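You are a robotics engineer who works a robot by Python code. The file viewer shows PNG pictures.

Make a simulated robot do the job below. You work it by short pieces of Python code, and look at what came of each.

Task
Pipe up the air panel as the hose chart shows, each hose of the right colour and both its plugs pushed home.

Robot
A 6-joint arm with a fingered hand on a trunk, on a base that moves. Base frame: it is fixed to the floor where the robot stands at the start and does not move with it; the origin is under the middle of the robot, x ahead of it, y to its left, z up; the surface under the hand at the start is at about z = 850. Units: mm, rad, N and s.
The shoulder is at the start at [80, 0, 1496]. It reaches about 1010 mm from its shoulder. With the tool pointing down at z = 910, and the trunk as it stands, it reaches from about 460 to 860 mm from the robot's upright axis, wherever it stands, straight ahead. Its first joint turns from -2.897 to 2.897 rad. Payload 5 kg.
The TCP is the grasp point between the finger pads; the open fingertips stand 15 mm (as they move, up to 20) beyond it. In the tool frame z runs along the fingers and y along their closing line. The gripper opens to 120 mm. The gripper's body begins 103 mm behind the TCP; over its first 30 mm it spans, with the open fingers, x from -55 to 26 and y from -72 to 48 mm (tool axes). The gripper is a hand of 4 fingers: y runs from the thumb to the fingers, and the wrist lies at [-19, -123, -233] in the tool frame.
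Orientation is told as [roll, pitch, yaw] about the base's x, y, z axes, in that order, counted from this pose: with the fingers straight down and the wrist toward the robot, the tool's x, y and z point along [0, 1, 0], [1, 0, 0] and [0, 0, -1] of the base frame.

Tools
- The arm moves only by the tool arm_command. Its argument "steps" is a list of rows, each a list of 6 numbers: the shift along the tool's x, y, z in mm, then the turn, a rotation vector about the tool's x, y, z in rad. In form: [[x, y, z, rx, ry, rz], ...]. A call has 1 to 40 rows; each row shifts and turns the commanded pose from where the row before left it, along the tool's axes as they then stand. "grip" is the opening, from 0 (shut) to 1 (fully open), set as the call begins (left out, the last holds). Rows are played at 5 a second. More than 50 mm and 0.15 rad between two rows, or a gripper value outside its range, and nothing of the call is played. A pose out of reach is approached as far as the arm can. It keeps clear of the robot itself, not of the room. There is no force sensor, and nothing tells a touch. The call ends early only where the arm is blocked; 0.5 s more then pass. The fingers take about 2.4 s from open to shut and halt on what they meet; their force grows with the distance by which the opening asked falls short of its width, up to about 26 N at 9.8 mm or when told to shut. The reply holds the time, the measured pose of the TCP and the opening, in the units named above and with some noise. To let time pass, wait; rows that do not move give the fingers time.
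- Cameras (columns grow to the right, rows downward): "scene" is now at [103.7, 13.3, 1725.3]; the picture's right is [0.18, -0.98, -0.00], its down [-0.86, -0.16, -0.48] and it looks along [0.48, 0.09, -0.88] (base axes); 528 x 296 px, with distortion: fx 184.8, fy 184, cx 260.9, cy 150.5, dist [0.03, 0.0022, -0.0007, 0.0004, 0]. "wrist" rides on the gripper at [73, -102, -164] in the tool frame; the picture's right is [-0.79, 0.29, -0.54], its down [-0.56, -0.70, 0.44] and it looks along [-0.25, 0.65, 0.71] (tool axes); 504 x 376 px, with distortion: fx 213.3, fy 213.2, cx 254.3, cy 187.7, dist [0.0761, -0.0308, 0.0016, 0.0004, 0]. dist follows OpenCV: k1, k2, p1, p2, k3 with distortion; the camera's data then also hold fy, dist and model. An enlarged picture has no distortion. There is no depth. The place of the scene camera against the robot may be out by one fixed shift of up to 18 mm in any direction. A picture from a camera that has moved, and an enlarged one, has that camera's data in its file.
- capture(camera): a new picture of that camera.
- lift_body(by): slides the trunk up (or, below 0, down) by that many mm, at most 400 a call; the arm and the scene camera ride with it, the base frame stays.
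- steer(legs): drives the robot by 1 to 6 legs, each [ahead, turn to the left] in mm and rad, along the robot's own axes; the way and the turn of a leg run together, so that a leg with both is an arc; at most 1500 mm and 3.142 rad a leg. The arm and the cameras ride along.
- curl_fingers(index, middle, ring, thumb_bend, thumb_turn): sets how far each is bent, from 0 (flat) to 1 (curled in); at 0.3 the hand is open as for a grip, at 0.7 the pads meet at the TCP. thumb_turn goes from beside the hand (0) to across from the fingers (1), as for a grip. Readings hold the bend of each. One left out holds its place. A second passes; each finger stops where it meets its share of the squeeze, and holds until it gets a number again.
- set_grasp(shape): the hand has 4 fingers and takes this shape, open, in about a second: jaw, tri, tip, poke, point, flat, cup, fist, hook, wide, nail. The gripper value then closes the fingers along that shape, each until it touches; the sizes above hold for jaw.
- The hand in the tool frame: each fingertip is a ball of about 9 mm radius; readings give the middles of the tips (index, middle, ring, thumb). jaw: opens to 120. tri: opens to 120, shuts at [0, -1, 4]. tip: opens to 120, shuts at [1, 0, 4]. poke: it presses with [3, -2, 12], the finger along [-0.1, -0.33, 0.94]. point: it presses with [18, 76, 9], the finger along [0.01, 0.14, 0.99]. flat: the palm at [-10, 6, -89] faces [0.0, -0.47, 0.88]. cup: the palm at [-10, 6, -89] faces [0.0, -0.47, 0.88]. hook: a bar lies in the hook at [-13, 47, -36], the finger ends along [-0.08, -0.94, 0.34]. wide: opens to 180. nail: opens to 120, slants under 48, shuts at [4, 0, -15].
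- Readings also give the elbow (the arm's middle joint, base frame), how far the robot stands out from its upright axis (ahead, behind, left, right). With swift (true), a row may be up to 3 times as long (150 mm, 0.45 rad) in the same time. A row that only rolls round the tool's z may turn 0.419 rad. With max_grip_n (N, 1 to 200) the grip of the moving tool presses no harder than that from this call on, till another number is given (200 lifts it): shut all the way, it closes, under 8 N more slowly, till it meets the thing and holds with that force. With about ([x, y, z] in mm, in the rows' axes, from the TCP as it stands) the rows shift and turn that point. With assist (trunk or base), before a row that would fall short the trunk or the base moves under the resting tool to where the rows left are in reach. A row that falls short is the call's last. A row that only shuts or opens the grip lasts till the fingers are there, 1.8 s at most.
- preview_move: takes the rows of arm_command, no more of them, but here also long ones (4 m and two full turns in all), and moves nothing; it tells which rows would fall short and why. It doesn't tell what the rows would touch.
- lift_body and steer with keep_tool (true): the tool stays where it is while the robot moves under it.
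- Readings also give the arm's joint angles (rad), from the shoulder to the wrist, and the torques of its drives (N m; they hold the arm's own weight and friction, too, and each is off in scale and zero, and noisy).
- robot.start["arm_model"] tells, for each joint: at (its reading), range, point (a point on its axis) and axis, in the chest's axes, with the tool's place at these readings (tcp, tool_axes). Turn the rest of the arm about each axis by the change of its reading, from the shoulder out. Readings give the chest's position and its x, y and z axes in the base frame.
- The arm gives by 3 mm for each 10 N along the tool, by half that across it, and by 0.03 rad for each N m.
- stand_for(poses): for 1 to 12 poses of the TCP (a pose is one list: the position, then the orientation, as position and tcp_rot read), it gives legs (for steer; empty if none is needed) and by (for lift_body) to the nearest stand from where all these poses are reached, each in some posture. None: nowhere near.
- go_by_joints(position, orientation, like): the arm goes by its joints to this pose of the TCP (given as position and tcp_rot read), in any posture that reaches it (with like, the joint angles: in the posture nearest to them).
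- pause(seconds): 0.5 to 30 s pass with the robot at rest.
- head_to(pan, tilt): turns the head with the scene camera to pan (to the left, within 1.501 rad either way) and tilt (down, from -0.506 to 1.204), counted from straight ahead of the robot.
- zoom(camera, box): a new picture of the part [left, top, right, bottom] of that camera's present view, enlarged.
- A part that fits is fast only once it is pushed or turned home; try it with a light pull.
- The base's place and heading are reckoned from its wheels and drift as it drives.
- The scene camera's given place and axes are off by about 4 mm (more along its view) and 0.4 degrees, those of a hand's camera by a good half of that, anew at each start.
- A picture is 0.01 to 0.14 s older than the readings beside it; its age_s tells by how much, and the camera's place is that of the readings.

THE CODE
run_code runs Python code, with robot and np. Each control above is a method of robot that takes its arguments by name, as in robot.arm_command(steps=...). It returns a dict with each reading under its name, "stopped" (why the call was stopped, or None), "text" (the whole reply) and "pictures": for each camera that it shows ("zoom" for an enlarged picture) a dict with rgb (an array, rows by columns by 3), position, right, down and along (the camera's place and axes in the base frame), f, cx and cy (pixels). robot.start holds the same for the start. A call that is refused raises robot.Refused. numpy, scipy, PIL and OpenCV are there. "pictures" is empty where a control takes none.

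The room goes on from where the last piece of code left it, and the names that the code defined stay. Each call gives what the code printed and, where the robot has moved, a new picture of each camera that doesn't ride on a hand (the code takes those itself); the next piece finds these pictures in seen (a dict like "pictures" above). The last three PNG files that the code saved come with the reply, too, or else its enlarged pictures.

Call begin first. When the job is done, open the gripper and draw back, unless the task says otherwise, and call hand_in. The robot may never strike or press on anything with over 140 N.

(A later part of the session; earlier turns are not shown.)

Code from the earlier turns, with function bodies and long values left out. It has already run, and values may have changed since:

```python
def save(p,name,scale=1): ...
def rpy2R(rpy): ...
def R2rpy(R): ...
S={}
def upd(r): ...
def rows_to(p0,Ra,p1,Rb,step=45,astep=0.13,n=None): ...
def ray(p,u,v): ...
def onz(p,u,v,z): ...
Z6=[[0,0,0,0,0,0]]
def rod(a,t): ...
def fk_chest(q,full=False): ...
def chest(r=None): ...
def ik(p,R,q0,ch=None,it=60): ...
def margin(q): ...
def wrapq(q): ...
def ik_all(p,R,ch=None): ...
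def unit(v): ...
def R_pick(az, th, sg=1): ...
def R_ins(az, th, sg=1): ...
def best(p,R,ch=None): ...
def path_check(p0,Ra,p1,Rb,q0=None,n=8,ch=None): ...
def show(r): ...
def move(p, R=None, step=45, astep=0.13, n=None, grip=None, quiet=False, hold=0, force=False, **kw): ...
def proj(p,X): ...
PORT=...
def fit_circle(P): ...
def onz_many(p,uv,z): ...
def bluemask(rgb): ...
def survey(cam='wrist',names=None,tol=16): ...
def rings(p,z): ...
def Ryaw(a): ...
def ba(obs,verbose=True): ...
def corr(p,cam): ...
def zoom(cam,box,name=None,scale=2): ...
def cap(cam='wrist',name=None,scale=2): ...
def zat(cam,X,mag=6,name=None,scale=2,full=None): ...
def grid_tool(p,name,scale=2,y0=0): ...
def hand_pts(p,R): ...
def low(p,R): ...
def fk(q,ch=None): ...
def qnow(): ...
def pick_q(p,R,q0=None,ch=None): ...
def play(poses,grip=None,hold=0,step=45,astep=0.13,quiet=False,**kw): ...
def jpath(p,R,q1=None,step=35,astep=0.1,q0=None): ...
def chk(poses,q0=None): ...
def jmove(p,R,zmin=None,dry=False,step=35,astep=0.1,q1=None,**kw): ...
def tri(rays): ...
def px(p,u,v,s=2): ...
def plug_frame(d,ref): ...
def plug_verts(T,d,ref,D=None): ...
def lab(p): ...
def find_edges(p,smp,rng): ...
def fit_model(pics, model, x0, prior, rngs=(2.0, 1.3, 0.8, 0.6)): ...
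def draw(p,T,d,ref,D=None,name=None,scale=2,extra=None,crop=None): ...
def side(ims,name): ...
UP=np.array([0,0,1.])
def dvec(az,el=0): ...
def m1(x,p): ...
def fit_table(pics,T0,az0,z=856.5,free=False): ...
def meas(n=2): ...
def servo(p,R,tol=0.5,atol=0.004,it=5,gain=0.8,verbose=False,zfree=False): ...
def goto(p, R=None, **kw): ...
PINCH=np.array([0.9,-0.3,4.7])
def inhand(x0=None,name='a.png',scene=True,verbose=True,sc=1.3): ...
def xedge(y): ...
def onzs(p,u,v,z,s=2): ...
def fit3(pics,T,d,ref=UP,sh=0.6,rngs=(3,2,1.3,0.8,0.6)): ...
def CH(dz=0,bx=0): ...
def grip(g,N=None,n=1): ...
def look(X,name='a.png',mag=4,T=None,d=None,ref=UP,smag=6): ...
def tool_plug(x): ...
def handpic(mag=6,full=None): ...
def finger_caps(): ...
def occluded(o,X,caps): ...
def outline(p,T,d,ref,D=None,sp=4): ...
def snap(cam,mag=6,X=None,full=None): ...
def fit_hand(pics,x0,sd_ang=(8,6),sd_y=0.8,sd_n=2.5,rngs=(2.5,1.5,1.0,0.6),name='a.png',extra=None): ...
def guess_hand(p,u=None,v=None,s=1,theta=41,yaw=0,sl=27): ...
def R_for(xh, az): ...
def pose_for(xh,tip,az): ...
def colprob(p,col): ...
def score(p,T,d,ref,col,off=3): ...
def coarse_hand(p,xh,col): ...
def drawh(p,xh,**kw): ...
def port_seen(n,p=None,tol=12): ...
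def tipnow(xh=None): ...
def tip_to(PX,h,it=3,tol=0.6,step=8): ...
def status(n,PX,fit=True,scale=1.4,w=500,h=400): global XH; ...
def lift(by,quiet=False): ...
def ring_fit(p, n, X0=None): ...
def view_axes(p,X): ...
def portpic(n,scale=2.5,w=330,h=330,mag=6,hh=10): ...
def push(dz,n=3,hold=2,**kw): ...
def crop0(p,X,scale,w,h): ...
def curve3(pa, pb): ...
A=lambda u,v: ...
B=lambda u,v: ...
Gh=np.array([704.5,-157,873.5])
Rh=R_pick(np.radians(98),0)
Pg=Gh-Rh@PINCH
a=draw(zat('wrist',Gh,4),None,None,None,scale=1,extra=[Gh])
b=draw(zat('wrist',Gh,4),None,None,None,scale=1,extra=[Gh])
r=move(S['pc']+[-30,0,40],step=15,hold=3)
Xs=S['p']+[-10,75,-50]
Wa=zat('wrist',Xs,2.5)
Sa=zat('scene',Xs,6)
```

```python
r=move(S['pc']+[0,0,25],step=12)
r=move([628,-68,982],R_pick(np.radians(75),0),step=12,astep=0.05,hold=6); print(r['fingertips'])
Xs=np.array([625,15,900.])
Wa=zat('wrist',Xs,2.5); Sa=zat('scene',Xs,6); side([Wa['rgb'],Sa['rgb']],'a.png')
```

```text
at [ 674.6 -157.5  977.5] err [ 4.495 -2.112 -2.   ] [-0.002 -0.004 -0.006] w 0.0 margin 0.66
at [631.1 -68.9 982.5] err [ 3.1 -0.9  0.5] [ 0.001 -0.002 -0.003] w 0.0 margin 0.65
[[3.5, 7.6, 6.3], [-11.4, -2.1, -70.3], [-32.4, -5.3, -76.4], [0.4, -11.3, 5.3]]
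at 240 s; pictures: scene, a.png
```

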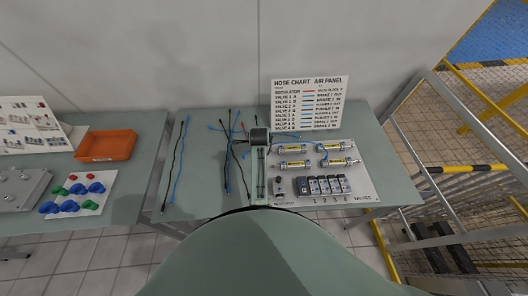

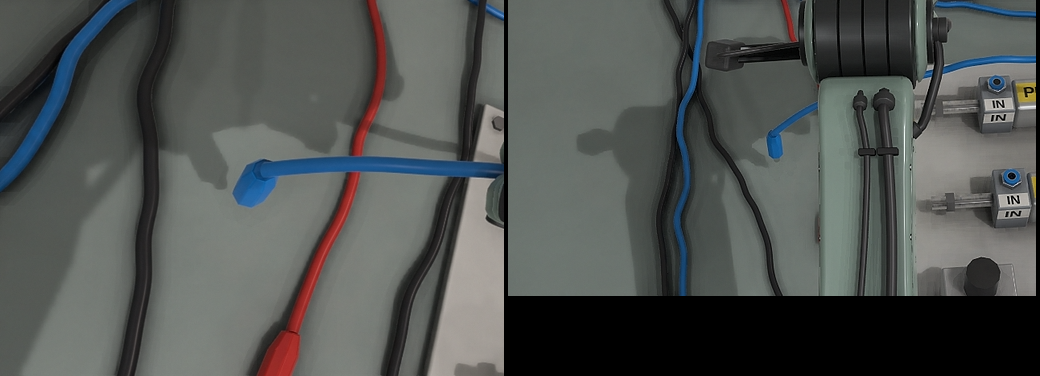

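```python
Q,e=tri([px(Wa,262,169,1),px(Sa,265,133,1)]); print(Q,e)
off=S['pc']-Q
Tt=np.array([625,16,850.])
r=move(Tt+[0,0,47]+off,step=10,hold=2)
poses=[(Tt+[0,-46*np.sin(a),46*np.cos(a)-2+3*np.sin(a)]+off,S['Rc']) for a in np.radians([10,25,40,55,70,85])]
r=play(poses,step=6,hold=2)
Xs=np.array([625,-10,860.])
Wa=zat('wrist',Xs,3); Sa=zat('scene',Xs,6); side([Wa['rgb'],Sa['rgb']],'a.png')
```

```text
[628.629  12.629 918.521] [0.8, 0.8]
at [628.4 -65.1 961. ] err [ 4.029 -0.471  0.521] [-0.001 -0.002 -0.003] w 0.0 margin 0.65
at [ 628.  -111.6  917.4] err [ 3.629 -1.146 -1.076] [ 0.001 -0.002 -0.003] w 0.0 q [0.227, 0.143, 0.0, 1.674, -0.024, -1.173, 0.04]
at 245 s; pictures: scene, a.png
```

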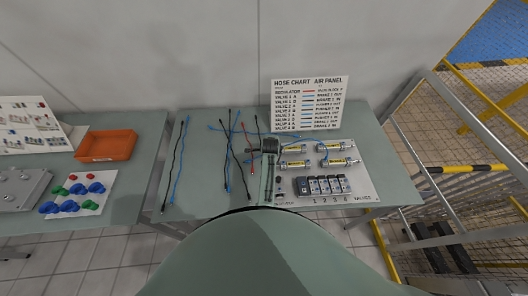

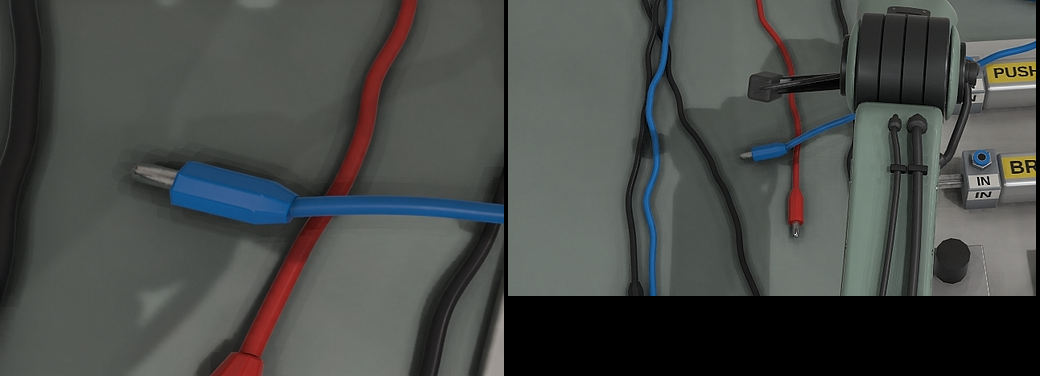

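```python
r=move(S['pc']+[0,-3,10],step=5,quiet=True); r=move(S['pc']+[0,-15,0],step=5,quiet=True); r=move(S['pc']+[0,0,-18],step=6,hold=1)
a=zat('wrist',Xs,3)['rgb']
grip(0.2,None,1); r=move(S['pc']+[0,0,50],step=15,hold=2)
Wa=zat('wrist',Xs,4); side([a,Wa['rgb']],'a.png')
```

```text
at [ 627.6 -128.   909.5] err [ 3.229  0.454 -0.976] [ 0.002 -0.001 -0.003] w 0.0 margin 0.81
grip 0.2 w 25.9 [1.1, 20.8, 4.4] [-0.1, -22.6, 2.7]
at [ 628.6 -128.1  961.5] err [4.229 0.354 1.024] [ 0.001 -0.002 -0.003] w 25.9 margin 0.72
at 251 s; pictures: scene, a.png
```

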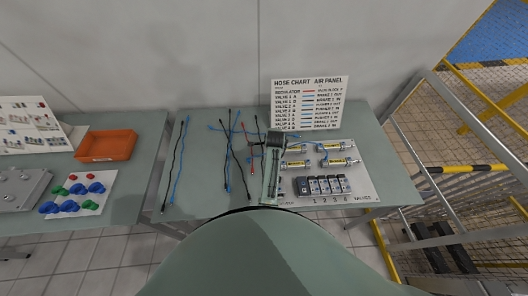

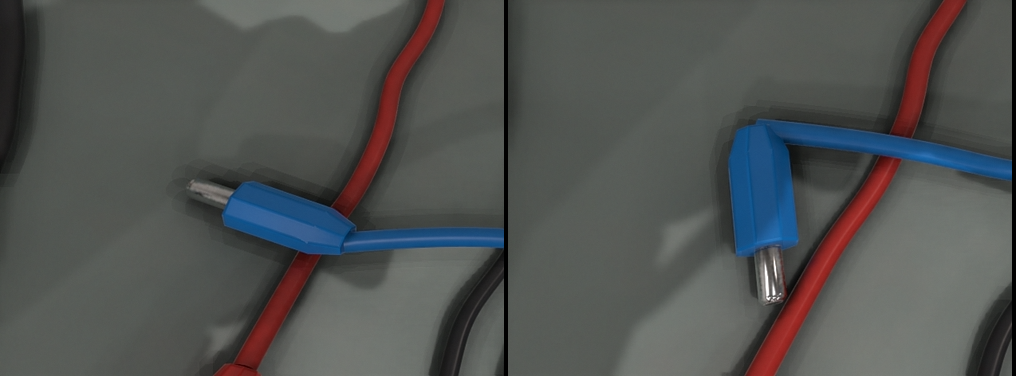

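```python
T=onzs(Wa,772-508,299,856.5,1);Q=onzs(Wa,758-508,128,856.5,1); print(T,Q,np.linalg.norm(T-Q))
d0=unit(T-Q); Tp,dp=fit_table([Wa],T,np.arctan2(d0[1],d0[0])); az=np.arctan2(dp[1],dp[0]); print(Tp,np.degrees(az))
print('red',[onzs(Wa,u-508,v,853,1).round() for u,v in [(800,305),(840,232),(888,160)]])
G=Tp-dp*25
for dz in (0,-40,-80,-120):
    print(dz,[round(best(G+[0,0,9],R_pick(az,0,sg),CH(dz)),2) for sg in (1,-1)])
print(S['r']['chest position'])
draw(Wa,Tp,dp,UP,name='a.png',scale=1);
```

```text
[600.411 -23.769 856.5  ] [640.965  -3.917 856.5  ] 45.152504299892115
[599.699 -24.274 856.5  ] -152.9627289655996
red [array([601., -30., 853.]), array([621., -32., 853.]), array([643., -36., 853.])]
0 [np.float64(0.3), np.float64(0.54)]
-40 [np.float64(0.14), np.float64(0.45)]
-80 [np.float64(0.02), np.float64(0.36)]
-120 [np.float64(-0.08), np.float64(0.27)]
[0.4, -0.9, 1503.9]
at 251 s; pictures: a.png
```

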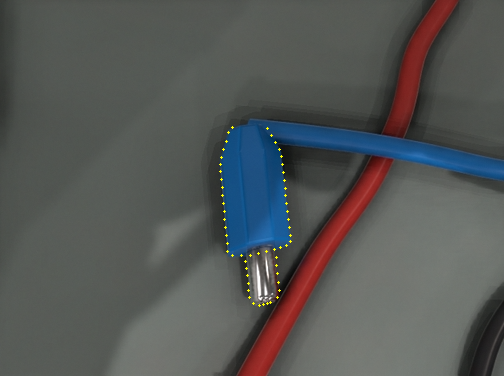

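```python
r=upd(robot.set_grasp(shape='poke')); print(r['fingertips'],r['bend'])
Rk=R_pick(np.radians(110),0); tipk=np.array(r['fingertips'][0])
Qs=Tp-dp*46
def sweep_pt(a,z=867.0,rad=31): return np.r_[Qs[:2]+rad*np.array([np.cos(np.radians(a)),np.sin(np.radians(a))]),z]-Rk@tipk
print(sweep_pt(236)+Rk@tipk)
r=move(sweep_pt(236,900),Rk,step=25,hold=1); servo(sweep_pt(236,900),Rk,tol=1,atol=.02,it=2)
goto(sweep_pt(236,868),Rk,step=10,hold=1); print(S['p']+S['R']@tipk)
look(Qs+dp*23,mag=3)
```

```text
[[2.7, 3.5, 5.3], [-11.9, -3.3, -50.1], [-33.3, -9.5, -58.4], [15.1, -0.9, -43.3]] [0.7, 0.9, 0.91, 1.0, 0.92]
[623.337 -29.064 867.   ]
at [624.4 -33.1 904.4] err [ 3.429 -0.302 -0.9  ] [ 0.     0.    -0.009] w 0.0 margin 0.73
servo left [ 1.871  1.102 -1.   ] [0.001 0.    0.001] its 1
at [620.5 -32.3 869.7] err [ 2.743  0.033 -2.6  ] [-0.001  0.001 -0.01 ] w 0.0 margin 0.79
[622.863 -28.565 864.399]
at 256 s; pictures: scene, a.png
```

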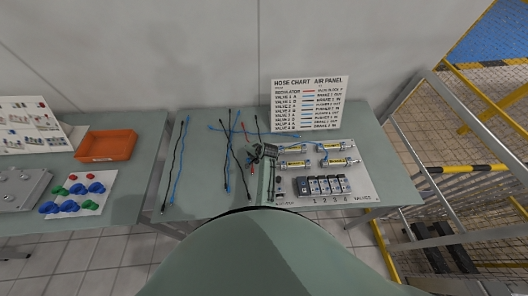

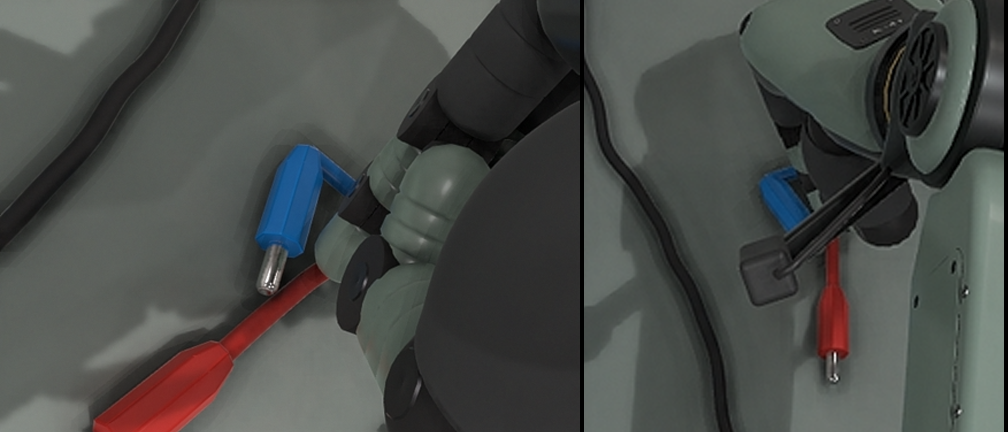

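```python
off=S['pc']-S['p']
poses=[(sweep_pt(a,864.5,29)+off,S['Rc']) for a in (222,208,194,180,166,152,142)]
r=play(poses,step=5,hold=1)
r=move(S['pc']+[-6,-3,45],step=12); r=move(S['pc']+[0,-70,50],step=30)
Wa=zat('wrist',Qs+[-10,15,0],4,'a.png',1.3)
```

```text
at [617.3   9.  871.8] err [ 4.59  -1.724 -0.6  ] [-0.002 -0.001 -0.002] w 0.0 q [0.122, 0.126, 0.0, 1.564, 0.312, -1.119, -0.532]
at [609.4   6.  918.5] err [ 2.69  -1.724  1.1  ] [-0.001 -0.002 -0.002] w 0.0 margin 0.76
at [610.  -65.1 968.9] err [ 3.29  -2.824  1.5  ] [ 0.001 -0.002 -0.001] w 0.0 margin 0.58
at 262 s; pictures: scene, a.png
```

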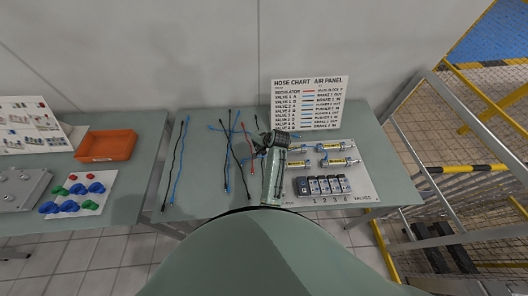

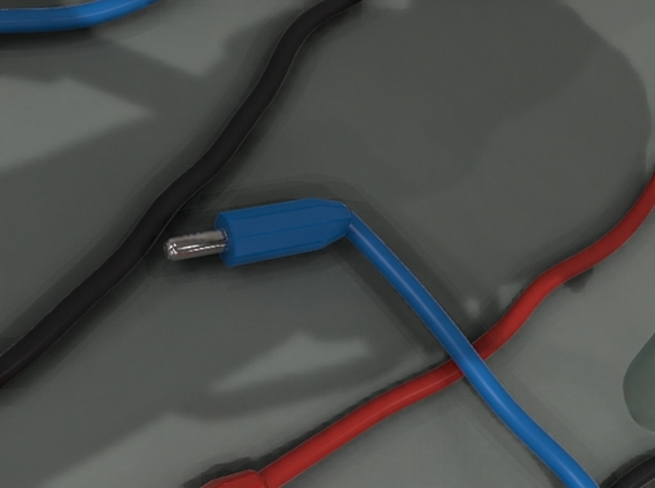

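```python
def fit_clicks(p,t,q,s=1,z=856.5):
    T=onzs(p,*t,z,s);Q=onzs(p,*q,z,s); d0=unit(T-Q); Tp,dp=fit_table([p],T,np.arctan2(d0[1],d0[0]),z)
    print('len %.1f'%np.linalg.norm(T-Q),'tip',Tp,'az %.1f'%np.degrees(np.arctan2(dp[1],dp[0])),'moved %.1f'%np.linalg.norm(Tp-T)); return Tp,dp
Tp,dp=fit_clicks(Wa,(168,249),(350,220),1.3); az=np.arctan2(dp[1],dp[0])
print('k3',[onzs(Wa,u,v,853,1.3).round() for u,v in [(160,215),(215,158),(262,88),(300,28)]])
G=Tp-dp*26; n_=np.cross(UP,dp); print(G,'index',G-n_*19,'thumb',G+n_*19)
for dz in (8,-40,-80,-120): print(dz,[round(best(G+[0,0,9],R_pick(az,np.radians(t)),CH(dz)),2) for t in (30,38)])
```

```text
len 46.7 tip [598.529  31.451 856.499] az 158.1 moved 0.3
k3 [array([604.,  41., 853.]), array([625.,  47., 853.]), array([649.,  58., 853.]), array([671.,  69., 853.])]
[622.654  21.756 856.491] index [629.739  39.385 856.491] thumb [615.568   4.126 856.491]
8 [-9, -9]
-40 [np.float64(0.19), -9]
-80 [np.float64(0.24), -9]
-120 [np.float64(0.13), np.float64(0.17)]
at 262 s; pictures: none, as the robot has not moved
```

```python
upd(robot.set_grasp(shape='tip')); grip(0.16,6,0)
Rp=R_pick(az,0); G=Tp-dp*27; G[2]=860.7; Pg=G-Rp@PINCH
r=jmove(Pg+[0,0,40],Rp); goto(Pg+[0,0,12],Rp,step=12,hold=1); servo(Pg+[0,0,12],Rp,tol=0.9,atol=.015,it=3)
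goto(Pg,Rp,step=6,hold=2); print(S['p']-Pg)
grip(0,6,3); print(S['p']-Pg)
r=move(S['pc']+[0,0,14],step=5,hold=1); print(r['fingertips']); look(G+[0,0,10])
```

```text
grip 0.16 w 19.3 [2.3, 18.3, 4.4] [0.3, -17.5, 2.9]
jpath n 9 low 892 tcp box [610. -53. 905.] [625.  21. 957.] hand xmax 687 margin 0.46
at [627.8  20.3 905.1] err [ 3.272 -1.025 -0.3  ] [ 0.001  0.001 -0.006] w 19.2 q [0.194, 0.38, 0.0, 1.302, 0.634, -1.545, -1.349]
at [626.5  20.4 879.2] err [ 5.243 -1.951  1.5  ] [ 0.004  0.001 -0.003] w 19.2 margin 0.47
servo left [ 0.128  0.525 -1.4  ] [0.008 0.    0.007] its 2
at [624.5  22.  865.7] err [ 4.326 -1.417  1.64 ] [ 0.002 -0.002 -0.003] w 19.7 margin 0.53
[-0.028  0.675  0.3  ]
grip 0 w 6.6 [2.0, 13.0, 5.3] [-0.6, -13.4, 3.7]
[-0.228  0.675  0.6  ]
at [624.4  22.7 879. ] err [ 4.226 -0.717  0.94 ] [ 0.    -0.001 -0.003] w 6.6 margin 0.51
[[1.7, 11.6, 5.2], [-10.6, -2.3, -69.3], [-32.6, -4.9, -78.3], [1.9, -12.2, 2.8]]
at 276 s; pictures: scene, a.png
```

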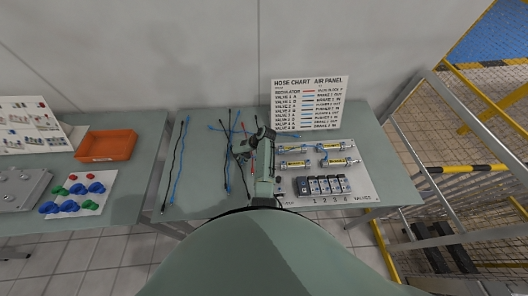

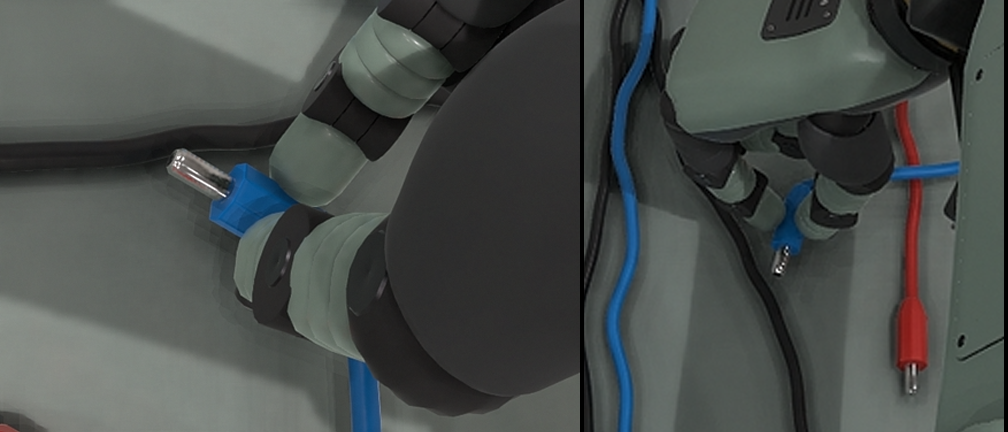

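```python
H1=snap('wrist')
r=move([625,8,882],R_pick(np.radians(95),0),step=10,astep=0.08,hold=2); print(r['fingertips'],r['gripper_width'])
r=upd(robot.pause(seconds=2)); print(r['fingertips'],r['gripper_width'])
H2=snap('wrist')
x0=guess_hand(H2,theta=0,sl=27); x0[2]+=5; x1=coarse_hand(H2,x0,'blue'); XH=fit_hand([H2],x1,sd_n=5,rngs=(1.2,0.8,0.6),name=None)
side([H1['rgb'],drawh(H2,XH,scale=1)],'a.png')
```

```text
at [628.8   6.8 881.5] err [ 3.8 -1.2 -0.5] [ 0.003 -0.002 -0.008] w 6.6 margin 0.57
[[1.7, 11.6, 5.2], [-10.6, -2.3, -69.3], [-32.6, -4.9, -78.3], [1.9, -12.2, 2.8]] 6.6
[[1.7, 11.6, 5.2], [-10.6, -2.3, -69.3], [-32.6, -4.9, -78.3], [1.9, -12.2, 2.8]] 6.6
coarse [-0.862 -1.203 -0.916] score 0.45
tip [28.08  -3.291  3.413] theta,yaw,roll [-7.39  -7.67  12.429] s 26.3 off [0.429 0.519 2.766] shifts [ 0.006 -0.054]
at 282 s; pictures: scene, a.png
```

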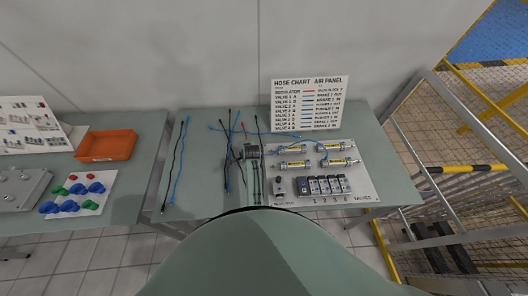

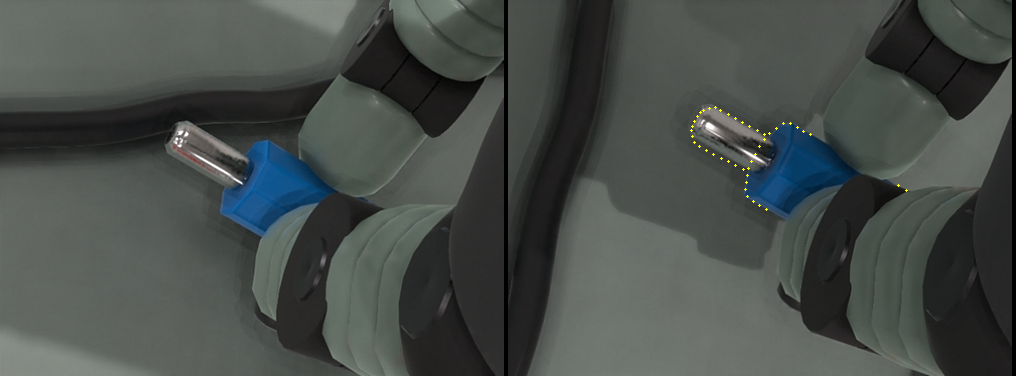

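```python
PM=np.array([1.5,-0.3,4.2]); Gc=np.array([627,5,861.5]); azp=np.radians(92)
R=R_pick(azp,0); goto(Gc-R@PM,R,step=5,hold=1); off=S['pc']-(Gc-R@PM); print(S['p']-(Gc-R@PM),off)
upd(robot.arm_command(steps=Z6*2,grip=0.0,max_grip_n=4))
ims=[]
for ts in ((5,10,15,20),(25,30,35,39)):
    poses=[(Gc-R_pick(azp,np.radians(t))@PM+off,R_pick(azp,np.radians(t))) for t in ts]
    r=play(poses,astep=0.05,hold=1); print(r['fingertips']); ims.append(handpic()['rgb'])
side(ims,'a.png')
```

```text
at [627.4   3.4 869. ] err [ 3.848 -1.211  2.9  ] [-0.001 -0.003 -0.001] w 5.7 margin 0.93
[ 0.048 -0.111  3.3  ] [-3.8  1.1  0.4]
at [628.7   2.3 867. ] err [ 5.101 -0.966  1.666] [-0.001 -0.001 -0.005] w 5.5 q [0.229, 0.147, 0.0, 1.461, 0.496, -1.065, -0.264]
[[1.9, 11.4, 5.3], [-10.8, -3.4, -65.6], [-33.5, -5.6, -74.8], [1.9, -12.6, 4.5]]
at [627.6   1.2 866.2] err [ 3.967 -1.104  1.98 ] [-0.003 -0.004 -0.008] w 5.5 q [0.365, 0.218, 0.0, 1.232, 0.88, -1.117, -0.426]
[[1.3, 11.9, 5.4], [-10.8, -3.4, -65.6], [-33.1, -5.3, -73.8], [1.9, -11.6, 4.1]]
at 288 s; pictures: scene, a.png
```

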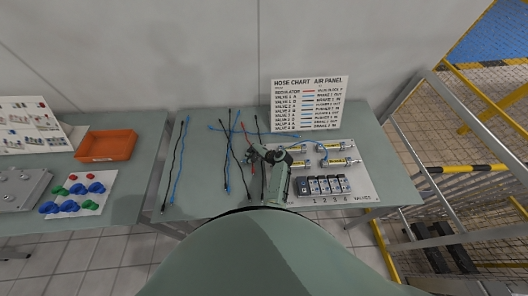

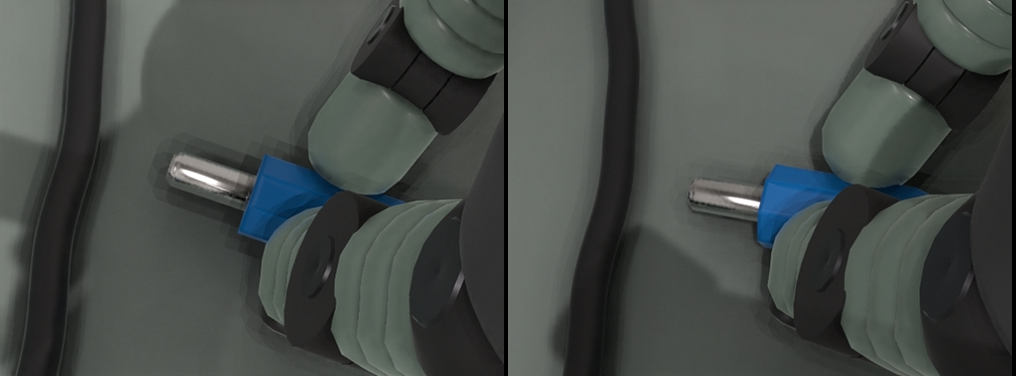

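```python
r=upd(robot.arm_command(steps=Z6,grip=0.105,max_grip_n=6)); print(r['fingertips'],r['gripper_width'],S['p'])
push(2.0,n=1,hold=1); a=handpic()['rgb']
grip(0,6,3); print(S['p'])
r=move(S['pc']+[0,0,25],step=5,hold=2); print(r['fingertips'],r['gripper_width'])
side([a,handpic()['rgb']],'a.png')
```

```text
[[2.1, 16.4, 5.0], [-10.8, -3.4, -65.6], [-33.1, -5.3, -73.8], [1.6, -16.2, 3.9]] 12.5 [626.9   1.8 865.1]
p [626.7   0.6 865.3] lag [ 3.067 -1.704  3.08 ] [1.3, 14.5, 4.3] [3.6, -16.3, 4.6] tq 14.13 7.4 
grip 0 w 5.7 [2.2, 11.9, 4.9] [2.2, -14.0, 4.3]
[626.3   0.6 865.2]
at [628.3   0.1 887.1] err [ 4.667 -2.204 -0.12 ] [ 0.002 -0.001 -0.003] w 5.7 margin 0.84
[[2.2, 11.9, 4.9], [-11.3, -3.8, -64.6], [-32.7, -6.5, -71.3], [0.6, -12.5, 3.9]] 5.7
at 295 s; pictures: scene, a.png
```

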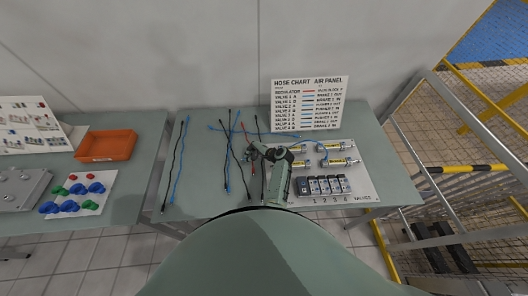

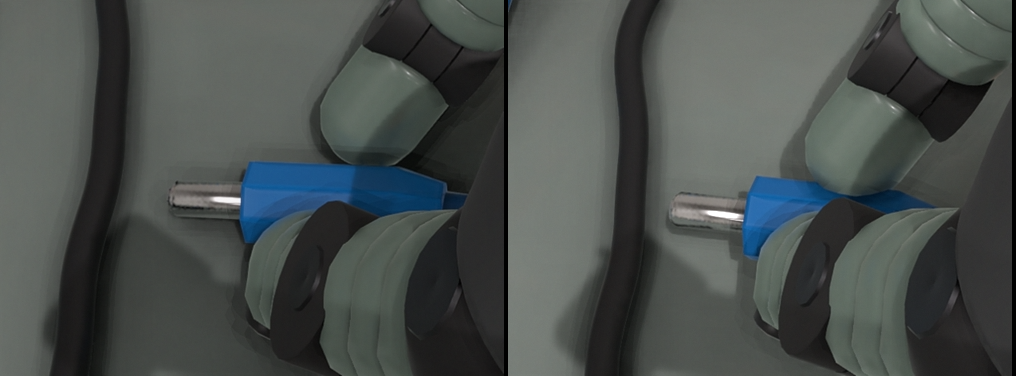

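```python
H2=snap('wrist'); x0=guess_hand(H2,theta=39,sl=27); x0[:3]+=5*np.array([-.63,0,.78]); x1=coarse_hand(H2,x0,'blue'); XH=fit_hand([H2],x1,sd_n=6,rngs=(1.2,0.8,0.6),name=None)
a=drawh(H2,XH,scale=1)
r=move([610,-20,960],R_pick(azp,np.radians(20)),step=20,astep=0.07)
p,R=pose_for(XH,[530,-90,985],np.radians(-88)); print(path_check(S['pc'],S['Rc'],p,R))
r=move(p,R,step=20,astep=0.07,hold=1); print(r['fingertips'])
side([a,drawh(snap('wrist'),XH,scale=1)],'a.png'); zat('scene',[560,-280,950],3,'c.png',1.5);
```

```text
coarse [-6.708  2.542  1.835] score 0.69
tip [17.817 -3.389 31.3  ] theta,yaw,roll [41.817 -5.635  6.375] s 30.3 off [-6.077 -0.111  6.777] shifts [-0.002  0.027]
at [611.8 -24.2 958.3] err [ 1.8 -4.2 -1.7] [ 0.002 -0.006 -0.005] w 1.1 margin 0.67
(np.float64(0.4776616524479498), array([-0.243, -0.136,  0.   ,  2.063, -0.858, -1.247, -0.065]))
at [ 532.1  -78.5 1018.7] err [ 2.48   0.058 -0.616] [0.002 0.001 0.   ] w 0.0 margin 0.48
[[2.9, 5.8, 5.2], [-10.6, -2.7, -69.3], [-32.3, -5.3, -77.6], [0.3, -8.2, 2.4]]
at 301 s; pictures: scene, a.png, c.png
```

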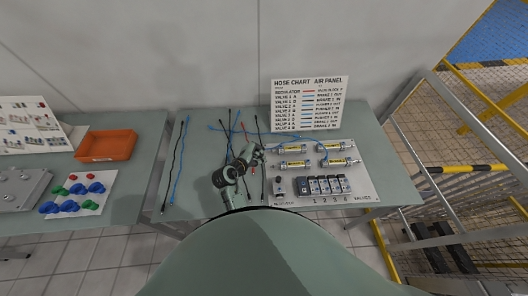

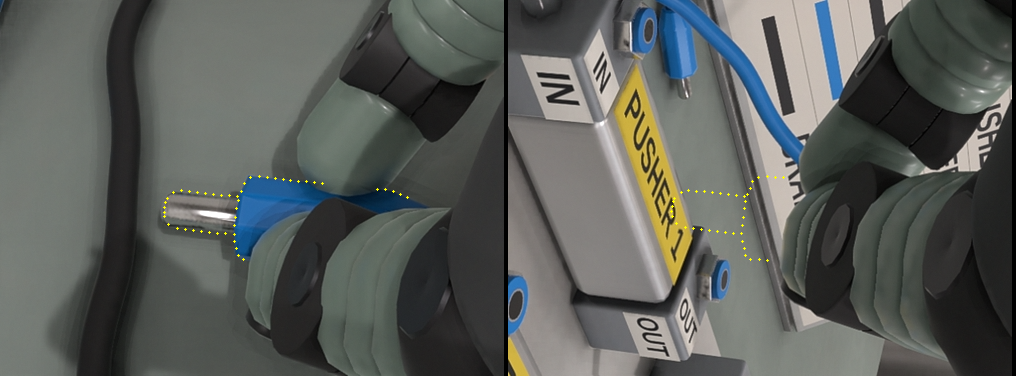

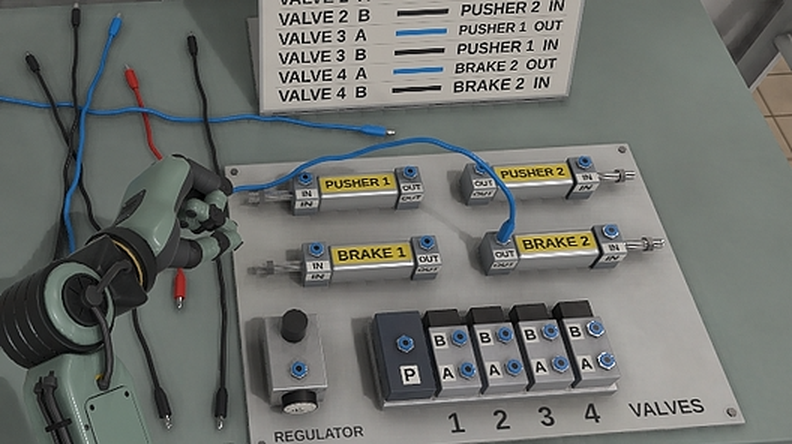

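```python
grip(0.3,None,0)
r=jmove([620,-110,985],R_pick(np.radians(90),0))
X0=np.array([680,-30,858.]); Wa=zat('wrist',X0,2.5,'a.png',1.5)
```

```text
grip 0.3 w 35.1 [0.5, 27.2, 5.5] [-0.1, -27.7, 2.9]
jpath n 9 low 972 tcp box [ 538. -110.  984.] [ 620.  -82. 1003.] hand xmax 660 margin 0.53
at [ 623.  -112.8  984.6] err [ 3.  -2.8 -0.4] [ 0.003 -0.002 -0.004] w 35.1 q [0.305, 0.19, 0.0, 1.815, 0.185, -1.384, -0.276]
at 304 s; pictures: scene, a.png
```

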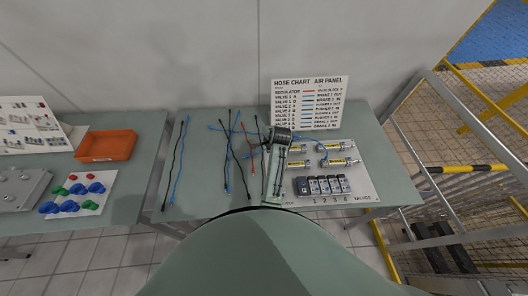

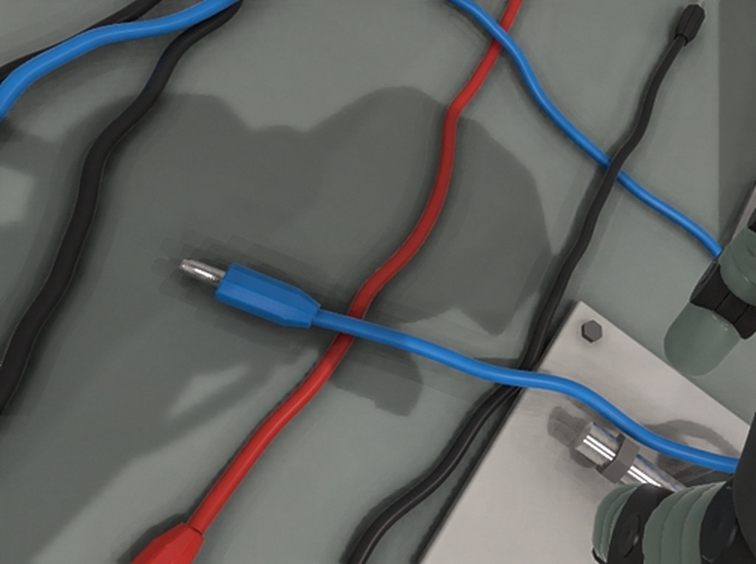

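```python
Wa=zat('wrist',onzs(Wa,250,290,856.5,1.5),5); 
Wz=zat('wrist',X0,2.5); Tp,dp=fit_clicks(Wz,(182,264),(318,315),1.5); Tp,dp=fit_table([Wa],Tp,np.arctan2(dp[1],dp[0])); az=np.arctan2(dp[1],dp[0]); print(Tp,np.degrees(az))
upd(robot.set_grasp(shape='nail')); r=grip(0.2,5,0)
ft=np.array(r['fingertips']); NP=(ft[0]+ft[3])/2; print(NP)
Rp=R_pick(az,np.radians(0)); G=Tp-dp*26; G[2]=861; Pg=G-Rp@NP
r=move(Pg+[0,0,40],Rp,step=25); goto(Pg+[0,0,10],Rp,step=12,hold=1); servo(Pg+[0,0,10],Rp,tol=0.9,atol=.015,it=3)
goto(Pg+[0,0,2],Rp,step=6,hold=1)
for i in range(5):
    r=push(1.5,n=1,hold=1); print((S['p']+np.array(r['fingertips'])@S['R'].T)[[0,3],2])
    if S['p'][2]-S['pc'][2]>2.5: break
look(G,T=Tp,d=dp)
```

```text
len 46.9 tip [649.273  23.99  856.5  ] az 101.0 moved 0.4
[649.419  23.877 856.502] 100.5329404285429
grip 0.2 w 24.3 [4.2, 19.9, -15.0] [3.3, -22.5, -16.9]
[  3.75  -1.3  -15.95]
at [659.5  -6.1 885.2] err [ 3.365 -0.966  0.15 ] [-0.002  0.003 -0.008] w 25.1 margin 0.66
at [659.5  -4.2 856.3] err [ 6.73  -0.031  1.4  ] [ 0.005 -0.003 -0.007] w 25.1 margin 0.93
servo left [0.535 0.466 0.45 ] [ 0.002 -0.002 -0.002] its 2
at [656.5  -5.4 845.7] err [ 4.791 -1.615 -1.61 ] [ 0.003 -0.005  0.002] w 25.1 margin 1.01
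p [655.3  -5.8 846.8] lag [ 3.591 -2.015  0.99 ] [4.7, 20.8, -14.2] [3.3, -22.5, -16.9] tq 16.76 10.49 
[861.18  863.529]
p [656.5  -5.3 845. ] lag [ 4.791 -1.515  0.69 ] [4.7, 20.8, -14.2] [3.3, -22.5, -16.9] tq 16.41 10.42 
[859.38  861.729]
p [656.8  -3.6 843.4] lag [5.091 0.185 0.59 ] [4.7, 20.8, -14.2] [3.3, -22.5, -16.9] tq 16.04 10.02 
[857.805 860.11 ]
p [657.2  -3.2 843.3] lag [5.491 0.585 1.99 ] [4.7, 20.8, -14.2] [3.3, -22.5, -16.9] tq 14.36 8.3 
[857.731 859.99 ]
p [657.2  -3.2 843.1] lag [5.491 0.585 3.29 ] [4.7, 20.8, -14.2] [3.3, -22.5, -16.9] tq 10.68 6.83 
[857.613 859.7  ]
at 315 s; pictures: scene, a.png
```

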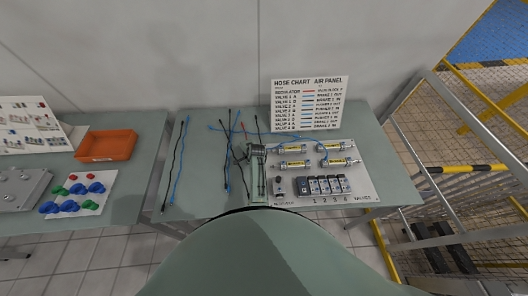

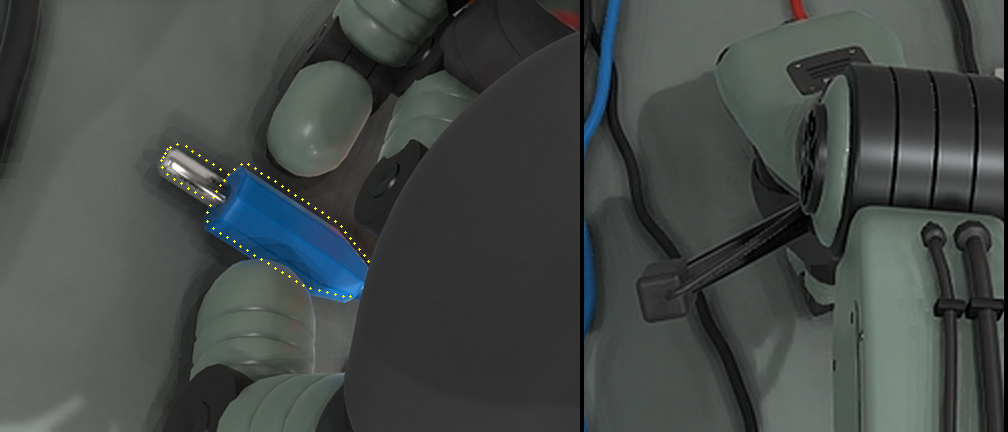

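```python
push(-1.5,n=1,hold=0); grip(0,6,3); print(S['p'])
r=move(S['pc']+[0,0,24],step=8,hold=2); print(r['fingertips'],r['gripper_width'],r['bend'])
H2=snap('wrist',6,S['p']+S['R']@[14,0,-13]); x0=guess_hand(H2,theta=0,sl=26); x1=coarse_hand(H2,x0,'blue'); XH=fit_hand([H2],x1,sd_n=5,rngs=(1.2,0.8,0.6),name=None)
drawh(H2,XH,scale=1.6,name='a.png');
```

```text
p [656.7  -3.3 843.6] lag [4.991 0.485 2.29 ] [4.7, 20.8, -14.2] [3.3, -22.5, -16.9] tq 12.48 7.66 
grip 0 w 8.9 [5.8, 11.9, -14.0] [3.0, -16.0, -17.1]
[654.7  -4.5 842.8]
at [655.7  -3.1 864.1] err [ 3.991  0.685 -1.21 ] [ 0.004 -0.004 -0.   ] w 8.2 margin 0.98
[[5.8, 11.9, -14.0], [-11.5, -4.2, -68.5], [-32.8, -4.9, -76.4], [3.0, -16.0, -17.1]] 8.2 [0.74, 1.0, 1.0, 0.48, 1.0]
coarse [-1.319  0.635 -0.946] score 0.61
tip [ 28.87   -4.662 -17.254] theta,yaw,roll [-6.861 -6.438  8.483] s 24.6 off [0.164 0.15  1.221] shifts [ 0.002 -0.014]
at 320 s; pictures: scene, a.png
```

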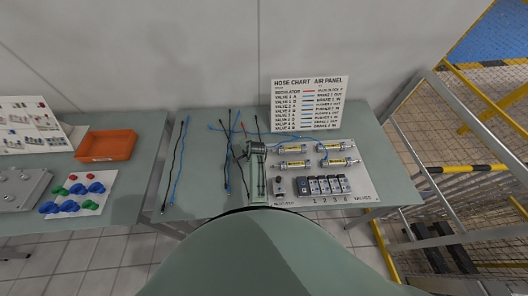

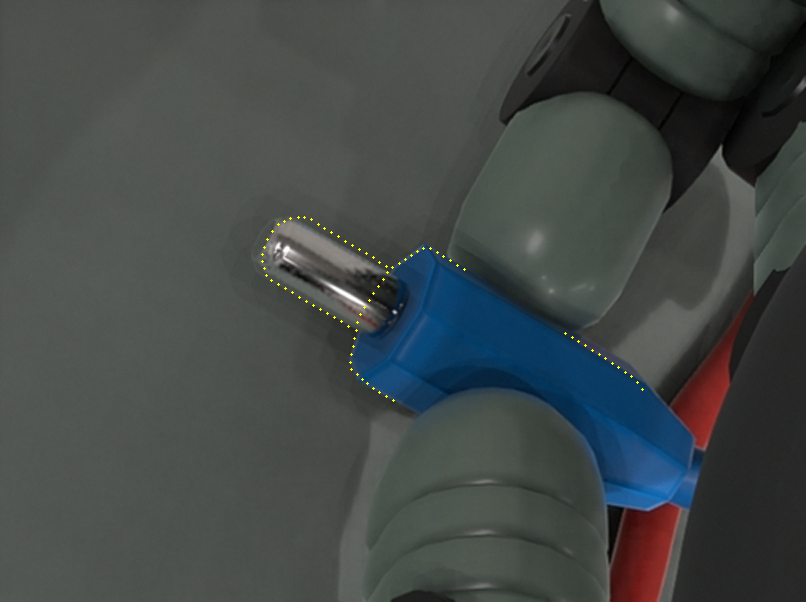

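```python
print('red',[onzs(Wz,u,v,853,1.5).round() for u,v in [(250,462),(320,375),(358,308),(405,250)]])
ft=np.array(r['fingertips']); NP=(ft[0]+ft[3])/2
Gc=np.array([645,-19.5,859.5]); azp=np.radians(92)
R=R_pick(azp,0); goto(Gc+[0,0,18]-R@NP,R,step=8,hold=1); goto(Gc-R@NP,R,step=5,hold=1); off=S['pc']-(Gc-R@NP); off[2]=0; print(S['p']-(Gc-R@NP),off)
def nsnap(mag=6): 
    ft=np.array(S['r']['fingertips']); return snap('wrist',mag,S['p']+S['R']@((ft[0]+ft[3])/2+[8,0,4]))
ims=[nsnap()['rgb']]
poses=[(Gc-R_pick(azp,np.radians(t))@NP+off,R_pick(azp,np.radians(t))) for t in (5,10,15,20)]
r=play(poses,astep=0.05,hold=1); print(r['fingertips']); ims.append(nsnap()['rgb'])
side(ims,'a.png')
```

```text
red [array([604., -33., 853.]), array([641., -35., 853.]), array([671., -32., 853.]), array([704., -34., 853.])]
at [645.5 -25.  863. ] err [ 2.288 -0.489 -0.16 ] [-0.001 -0.002 -0.003] w 8.2 margin 0.98
at [648.5 -23.6 843.1] err [ 3.586 -0.263 -1.01 ] [ 0.001  0.001 -0.004] w 8.2 margin 0.99
[ 1.298  0.226 -0.85 ] [-2.288  0.489  0.   ]
at [648.9 -19.5 844.4] err [ 4.181 -1.744  1.017] [ 0.    -0.003 -0.002] w 4.7 q [0.264, 0.223, 0.0, 1.29, 0.548, -1.0, -0.36]
[[4.6, 9.6, -15.2], [-11.5, -4.2, -68.5], [-32.8, -4.9, -76.4], [4.4, -13.9, -17.0]]
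at 325 s; pictures: scene, a.png
```

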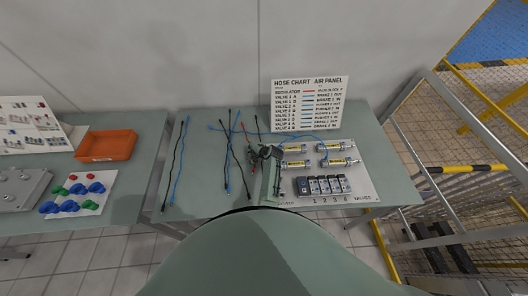

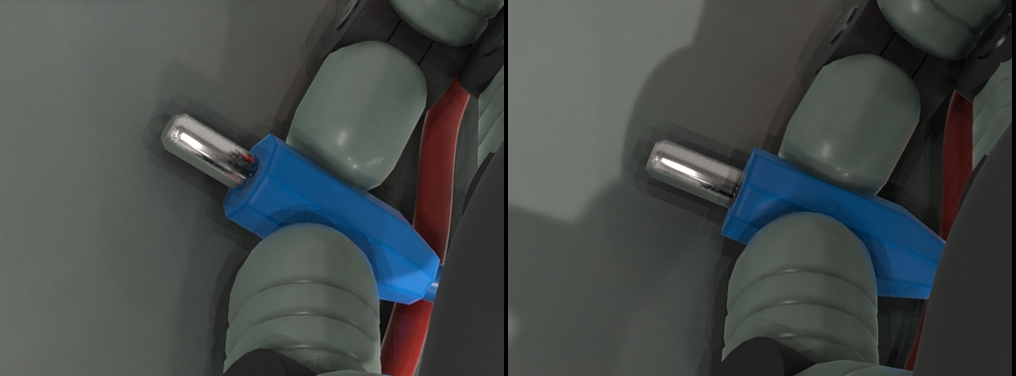

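```python
print((S['p']+np.array(r['fingertips'])@S['R'].T))
H2=nsnap(); x0=guess_hand(H2,theta=18,sl=25); x1=coarse_hand(H2,x0,'blue'); XH=fit_hand([H2],x1,sd_n=5,sd_ang=(12,8),rngs=(1.2,0.8,0.6),name=None)
print(tipnow())
side([drawh(H2,XH,scale=1.2),draw(zat('scene',S['p'],6),None,None,None,scale=3,crop=(S['p'],400,450))],'a.png')
```

```text
[[658.476 -20.059 860.285]
 [645.651 -53.857 904.825]
 [645.7   -76.585 904.963]
 [635.011 -21.638 861.838]]
coarse [-1.016  1.927  0.698] score 0.64
tip [27.065 -1.359 -2.39 ] theta,yaw,roll [22.708  0.954  5.864] s 26.1 off [-1.525  0.356  3.629] shifts [ 0.012 -0.026]
(array([646.695,   5.056, 855.896]), array([-0.016,  0.999, -0.047]))
at 325 s; pictures: a.png
```

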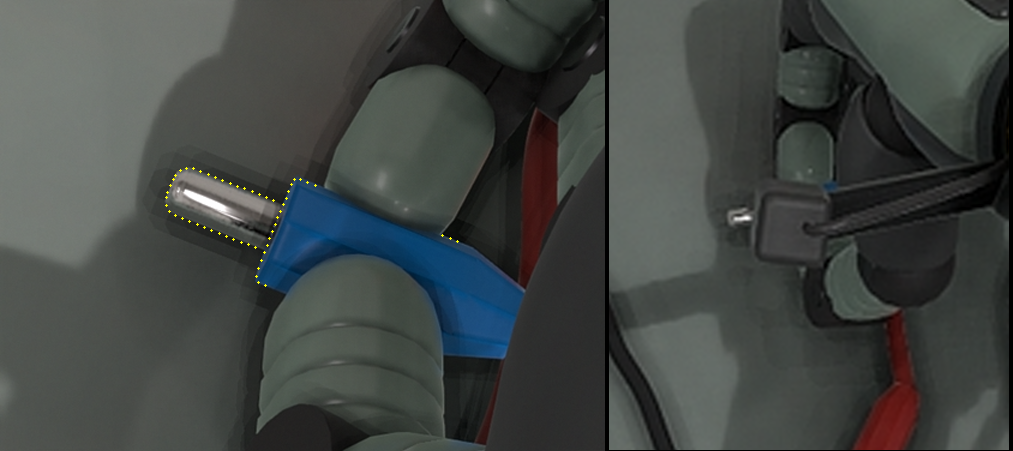

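```python
R=R_pick(azp,np.radians(17)); move(Gc+[0,0,-2.0]-R@NP+off,R,hold=1)
r=upd(robot.arm_command(steps=Z6,grip=0.10,max_grip_n=8)); print(r['fingertips'],r['gripper_width'],S['p'],(S['p']+np.array(r['fingertips'])@S['R'].T)[[0,3],2])
a=nsnap()['rgb']
grip(0,8,2); print(S['p'],(S['p']+np.array(S['r']['fingertips'])@S['R'].T)[[0,3],2])
r=move(S['pc']+[0,0,28],step=7,hold=2); print(r['fingertips'],r['gripper_width'])
H2=nsnap(); x0=guess_hand(H2,theta=20,sl=26); x1=coarse_hand(H2,x0,'blue'); XH=fit_hand([H2],x1,sd_n=5,sd_ang=(12,8),rngs=(1.2,0.8,0.6),name=None)
side([a,drawh(H2,XH,scale=1)],'a.png')
```

```text
at [649.  -19.2 842.1] err [ 4.252 -0.599  0.757] [ 0.005 -0.001 -0.002] w 5.5 margin 1.00
[[5.0, 13.1, -15.2], [-11.5, -4.2, -68.5], [-32.8, -4.9, -76.4], [4.4, -17.8, -18.0]] 13.3 [649.7 -20.3 842.4] [858.412 860.876]
grip 0 w 7.6 [5.1, 11.6, -14.8] [3.1, -15.1, -16.9]
[649.2 -19.  842.9] [858.559 859.942]
at [647.3 -20.3 868.9] err [ 2.552 -1.699 -0.443] [ 0.005  0.001 -0.002] w 5.7 margin 0.94
[[4.8, 10.4, -14.2], [-11.2, -4.4, -65.5], [-33.0, -5.5, -73.6], [3.0, -16.1, -16.8]] 5.7
coarse [-7.769  2.176  2.774] score 0.63
tip [27.748 -4.611  2.47 ] theta,yaw,roll [ 28.59   -4.123 -16.489] s 29.6 off [-2.066  0.367  3.847] shifts [ 0.009 -0.027]
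at 331 s; pictures: scene, a.png
```

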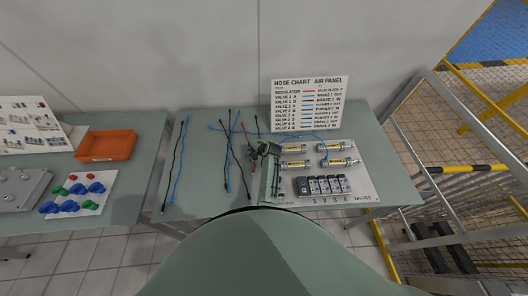

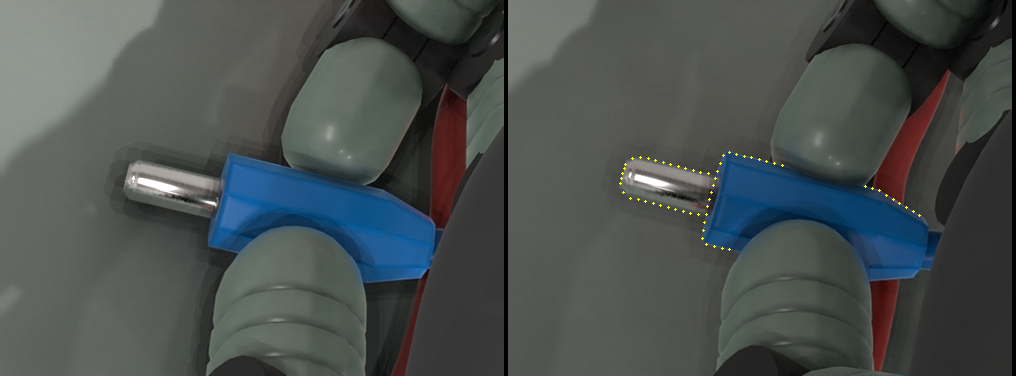

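```python
def spacing():
    ft=np.array(S['r']['fingertips']); return float(np.linalg.norm(ft[0]-ft[3]))
def stage(p,R,step=20,astep=0.07,lim=23.5,**kw):
    r=move(p,R,step=step,astep=astep,quiet=True,**kw); print('at',S['p'],'spacing %.1f'%spacing(),r['fingertips'][0],r['fingertips'][3])
    if spacing()<lim: raise RuntimeError('grip slipping')
    return r
stage([635,-35,910],R_pick(azp,np.radians(10)))
stage([600,-60,960],R_pick(azp,np.radians(-15)))
p,R=pose_for(XH,[520,-110,990],np.radians(-88)); stage(p,R,hold=1)
H2=nsnap(); x1=coarse_hand(H2,XH,'blue'); XH=fit_hand([H2],x1,sd_n=5,sd_ang=(12,8),rngs=(1.2,0.8,0.6),name=None)
side([drawh(H2,XH,scale=1),zat('scene',[560,-250,950],3.3)['rgb']],'a.png')
```

```text
at [637.  -35.  910.4] spacing 26.8 [5.6, 10.9, -14.3] [2.6, -15.7, -16.1]
at [604.  -60.5 960.6] spacing 26.8 [5.6, 10.9, -14.3] [4.4, -15.8, -16.4]
at [ 527.4 -121.9 1015.3] spacing 26.8 [5.6, 10.9, -14.3] [4.4, -15.8, -16.4]
coarse [ 6.522 -0.284  0.257] score 0.56
tip [29.702 -2.67   2.085] theta,yaw,roll [28.373 -0.997 -1.168] s 30.0 off [-1.707  0.302  3.172] shifts [ 0.009 -0.022]
at 336 s; pictures: scene, a.png
```

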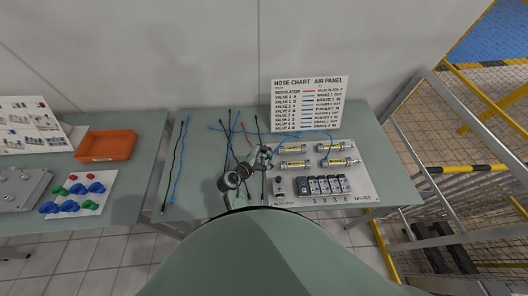

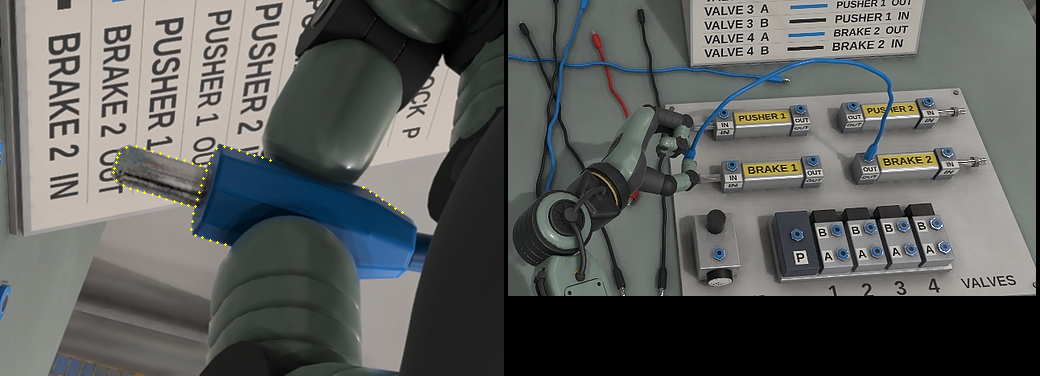

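```python
tgt='A4'; AZ=np.radians(-92)
stage(*pose_for(XH,[440,-290,990],AZ))
p,R=pose_for(XH,PORT[tgt]+[0,0,50],AZ); print(robot.preview_move(steps=rows_to(S['pc'],S['Rc'],p,R,30,0.1))['text'][:200], hand_pts(p,R)[10])
stage(p,R)
stage(*pose_for(XH,PORT[tgt]+[0,0,18],AZ),step=10,hold=2)
Hw=snap('wrist',4.5,PORT[tgt]+[0,0,28]); XH=fit_hand([nsnap()],XH,sd_n=5,sd_ang=(12,8),rngs=(2,1.2,0.8,0.6),name=None)
Sa=zat('scene',PORT[tgt]+[0,0,20],6)
side([drawh(Hw,XH,scale=1.2,extra=[PORT[tgt]]),draw(Sa,None,None,None,scale=3,crop=(PORT[tgt]+[0,0,20],400,450),extra=[PORT[tgt],tipnow()[0]])],'a.png'); zat('scene',[520,-400,980],3,'c.png',1.3);
```

```text
at [ 445.6 -302.2 1014. ] spacing 26.4 [5.0, 10.6, -15.3] [4.4, -15.8, -16.4]
every row is in reach
fingertips at the last pose, as now bent (base frame): [[400.0, -463.0, 993.0], [385.0, -426.0, 1030.0], [383.0, -429.0, 1054.0], [373.0, -461.0, 994.0]] [ 289.95  -295.455 1003.435]
at [ 386.3 -478.9  989.3] spacing 26.1 [5.2, 10.5, -14.5] [3.2, -15.3, -17.5]
at [ 389.1 -477.9  958.7] spacing 26.1 [5.2, 10.5, -14.5] [3.2, -15.3, -17.5]
tip [ 33.647  -9.567 -11.764] theta,yaw,roll [  7.717 -12.224 -25.2  ] s 30.6 off [-0.181 -0.69   0.221] shifts [-0.015  0.074]
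at 343 s; pictures: scene, a.png, c.png
```

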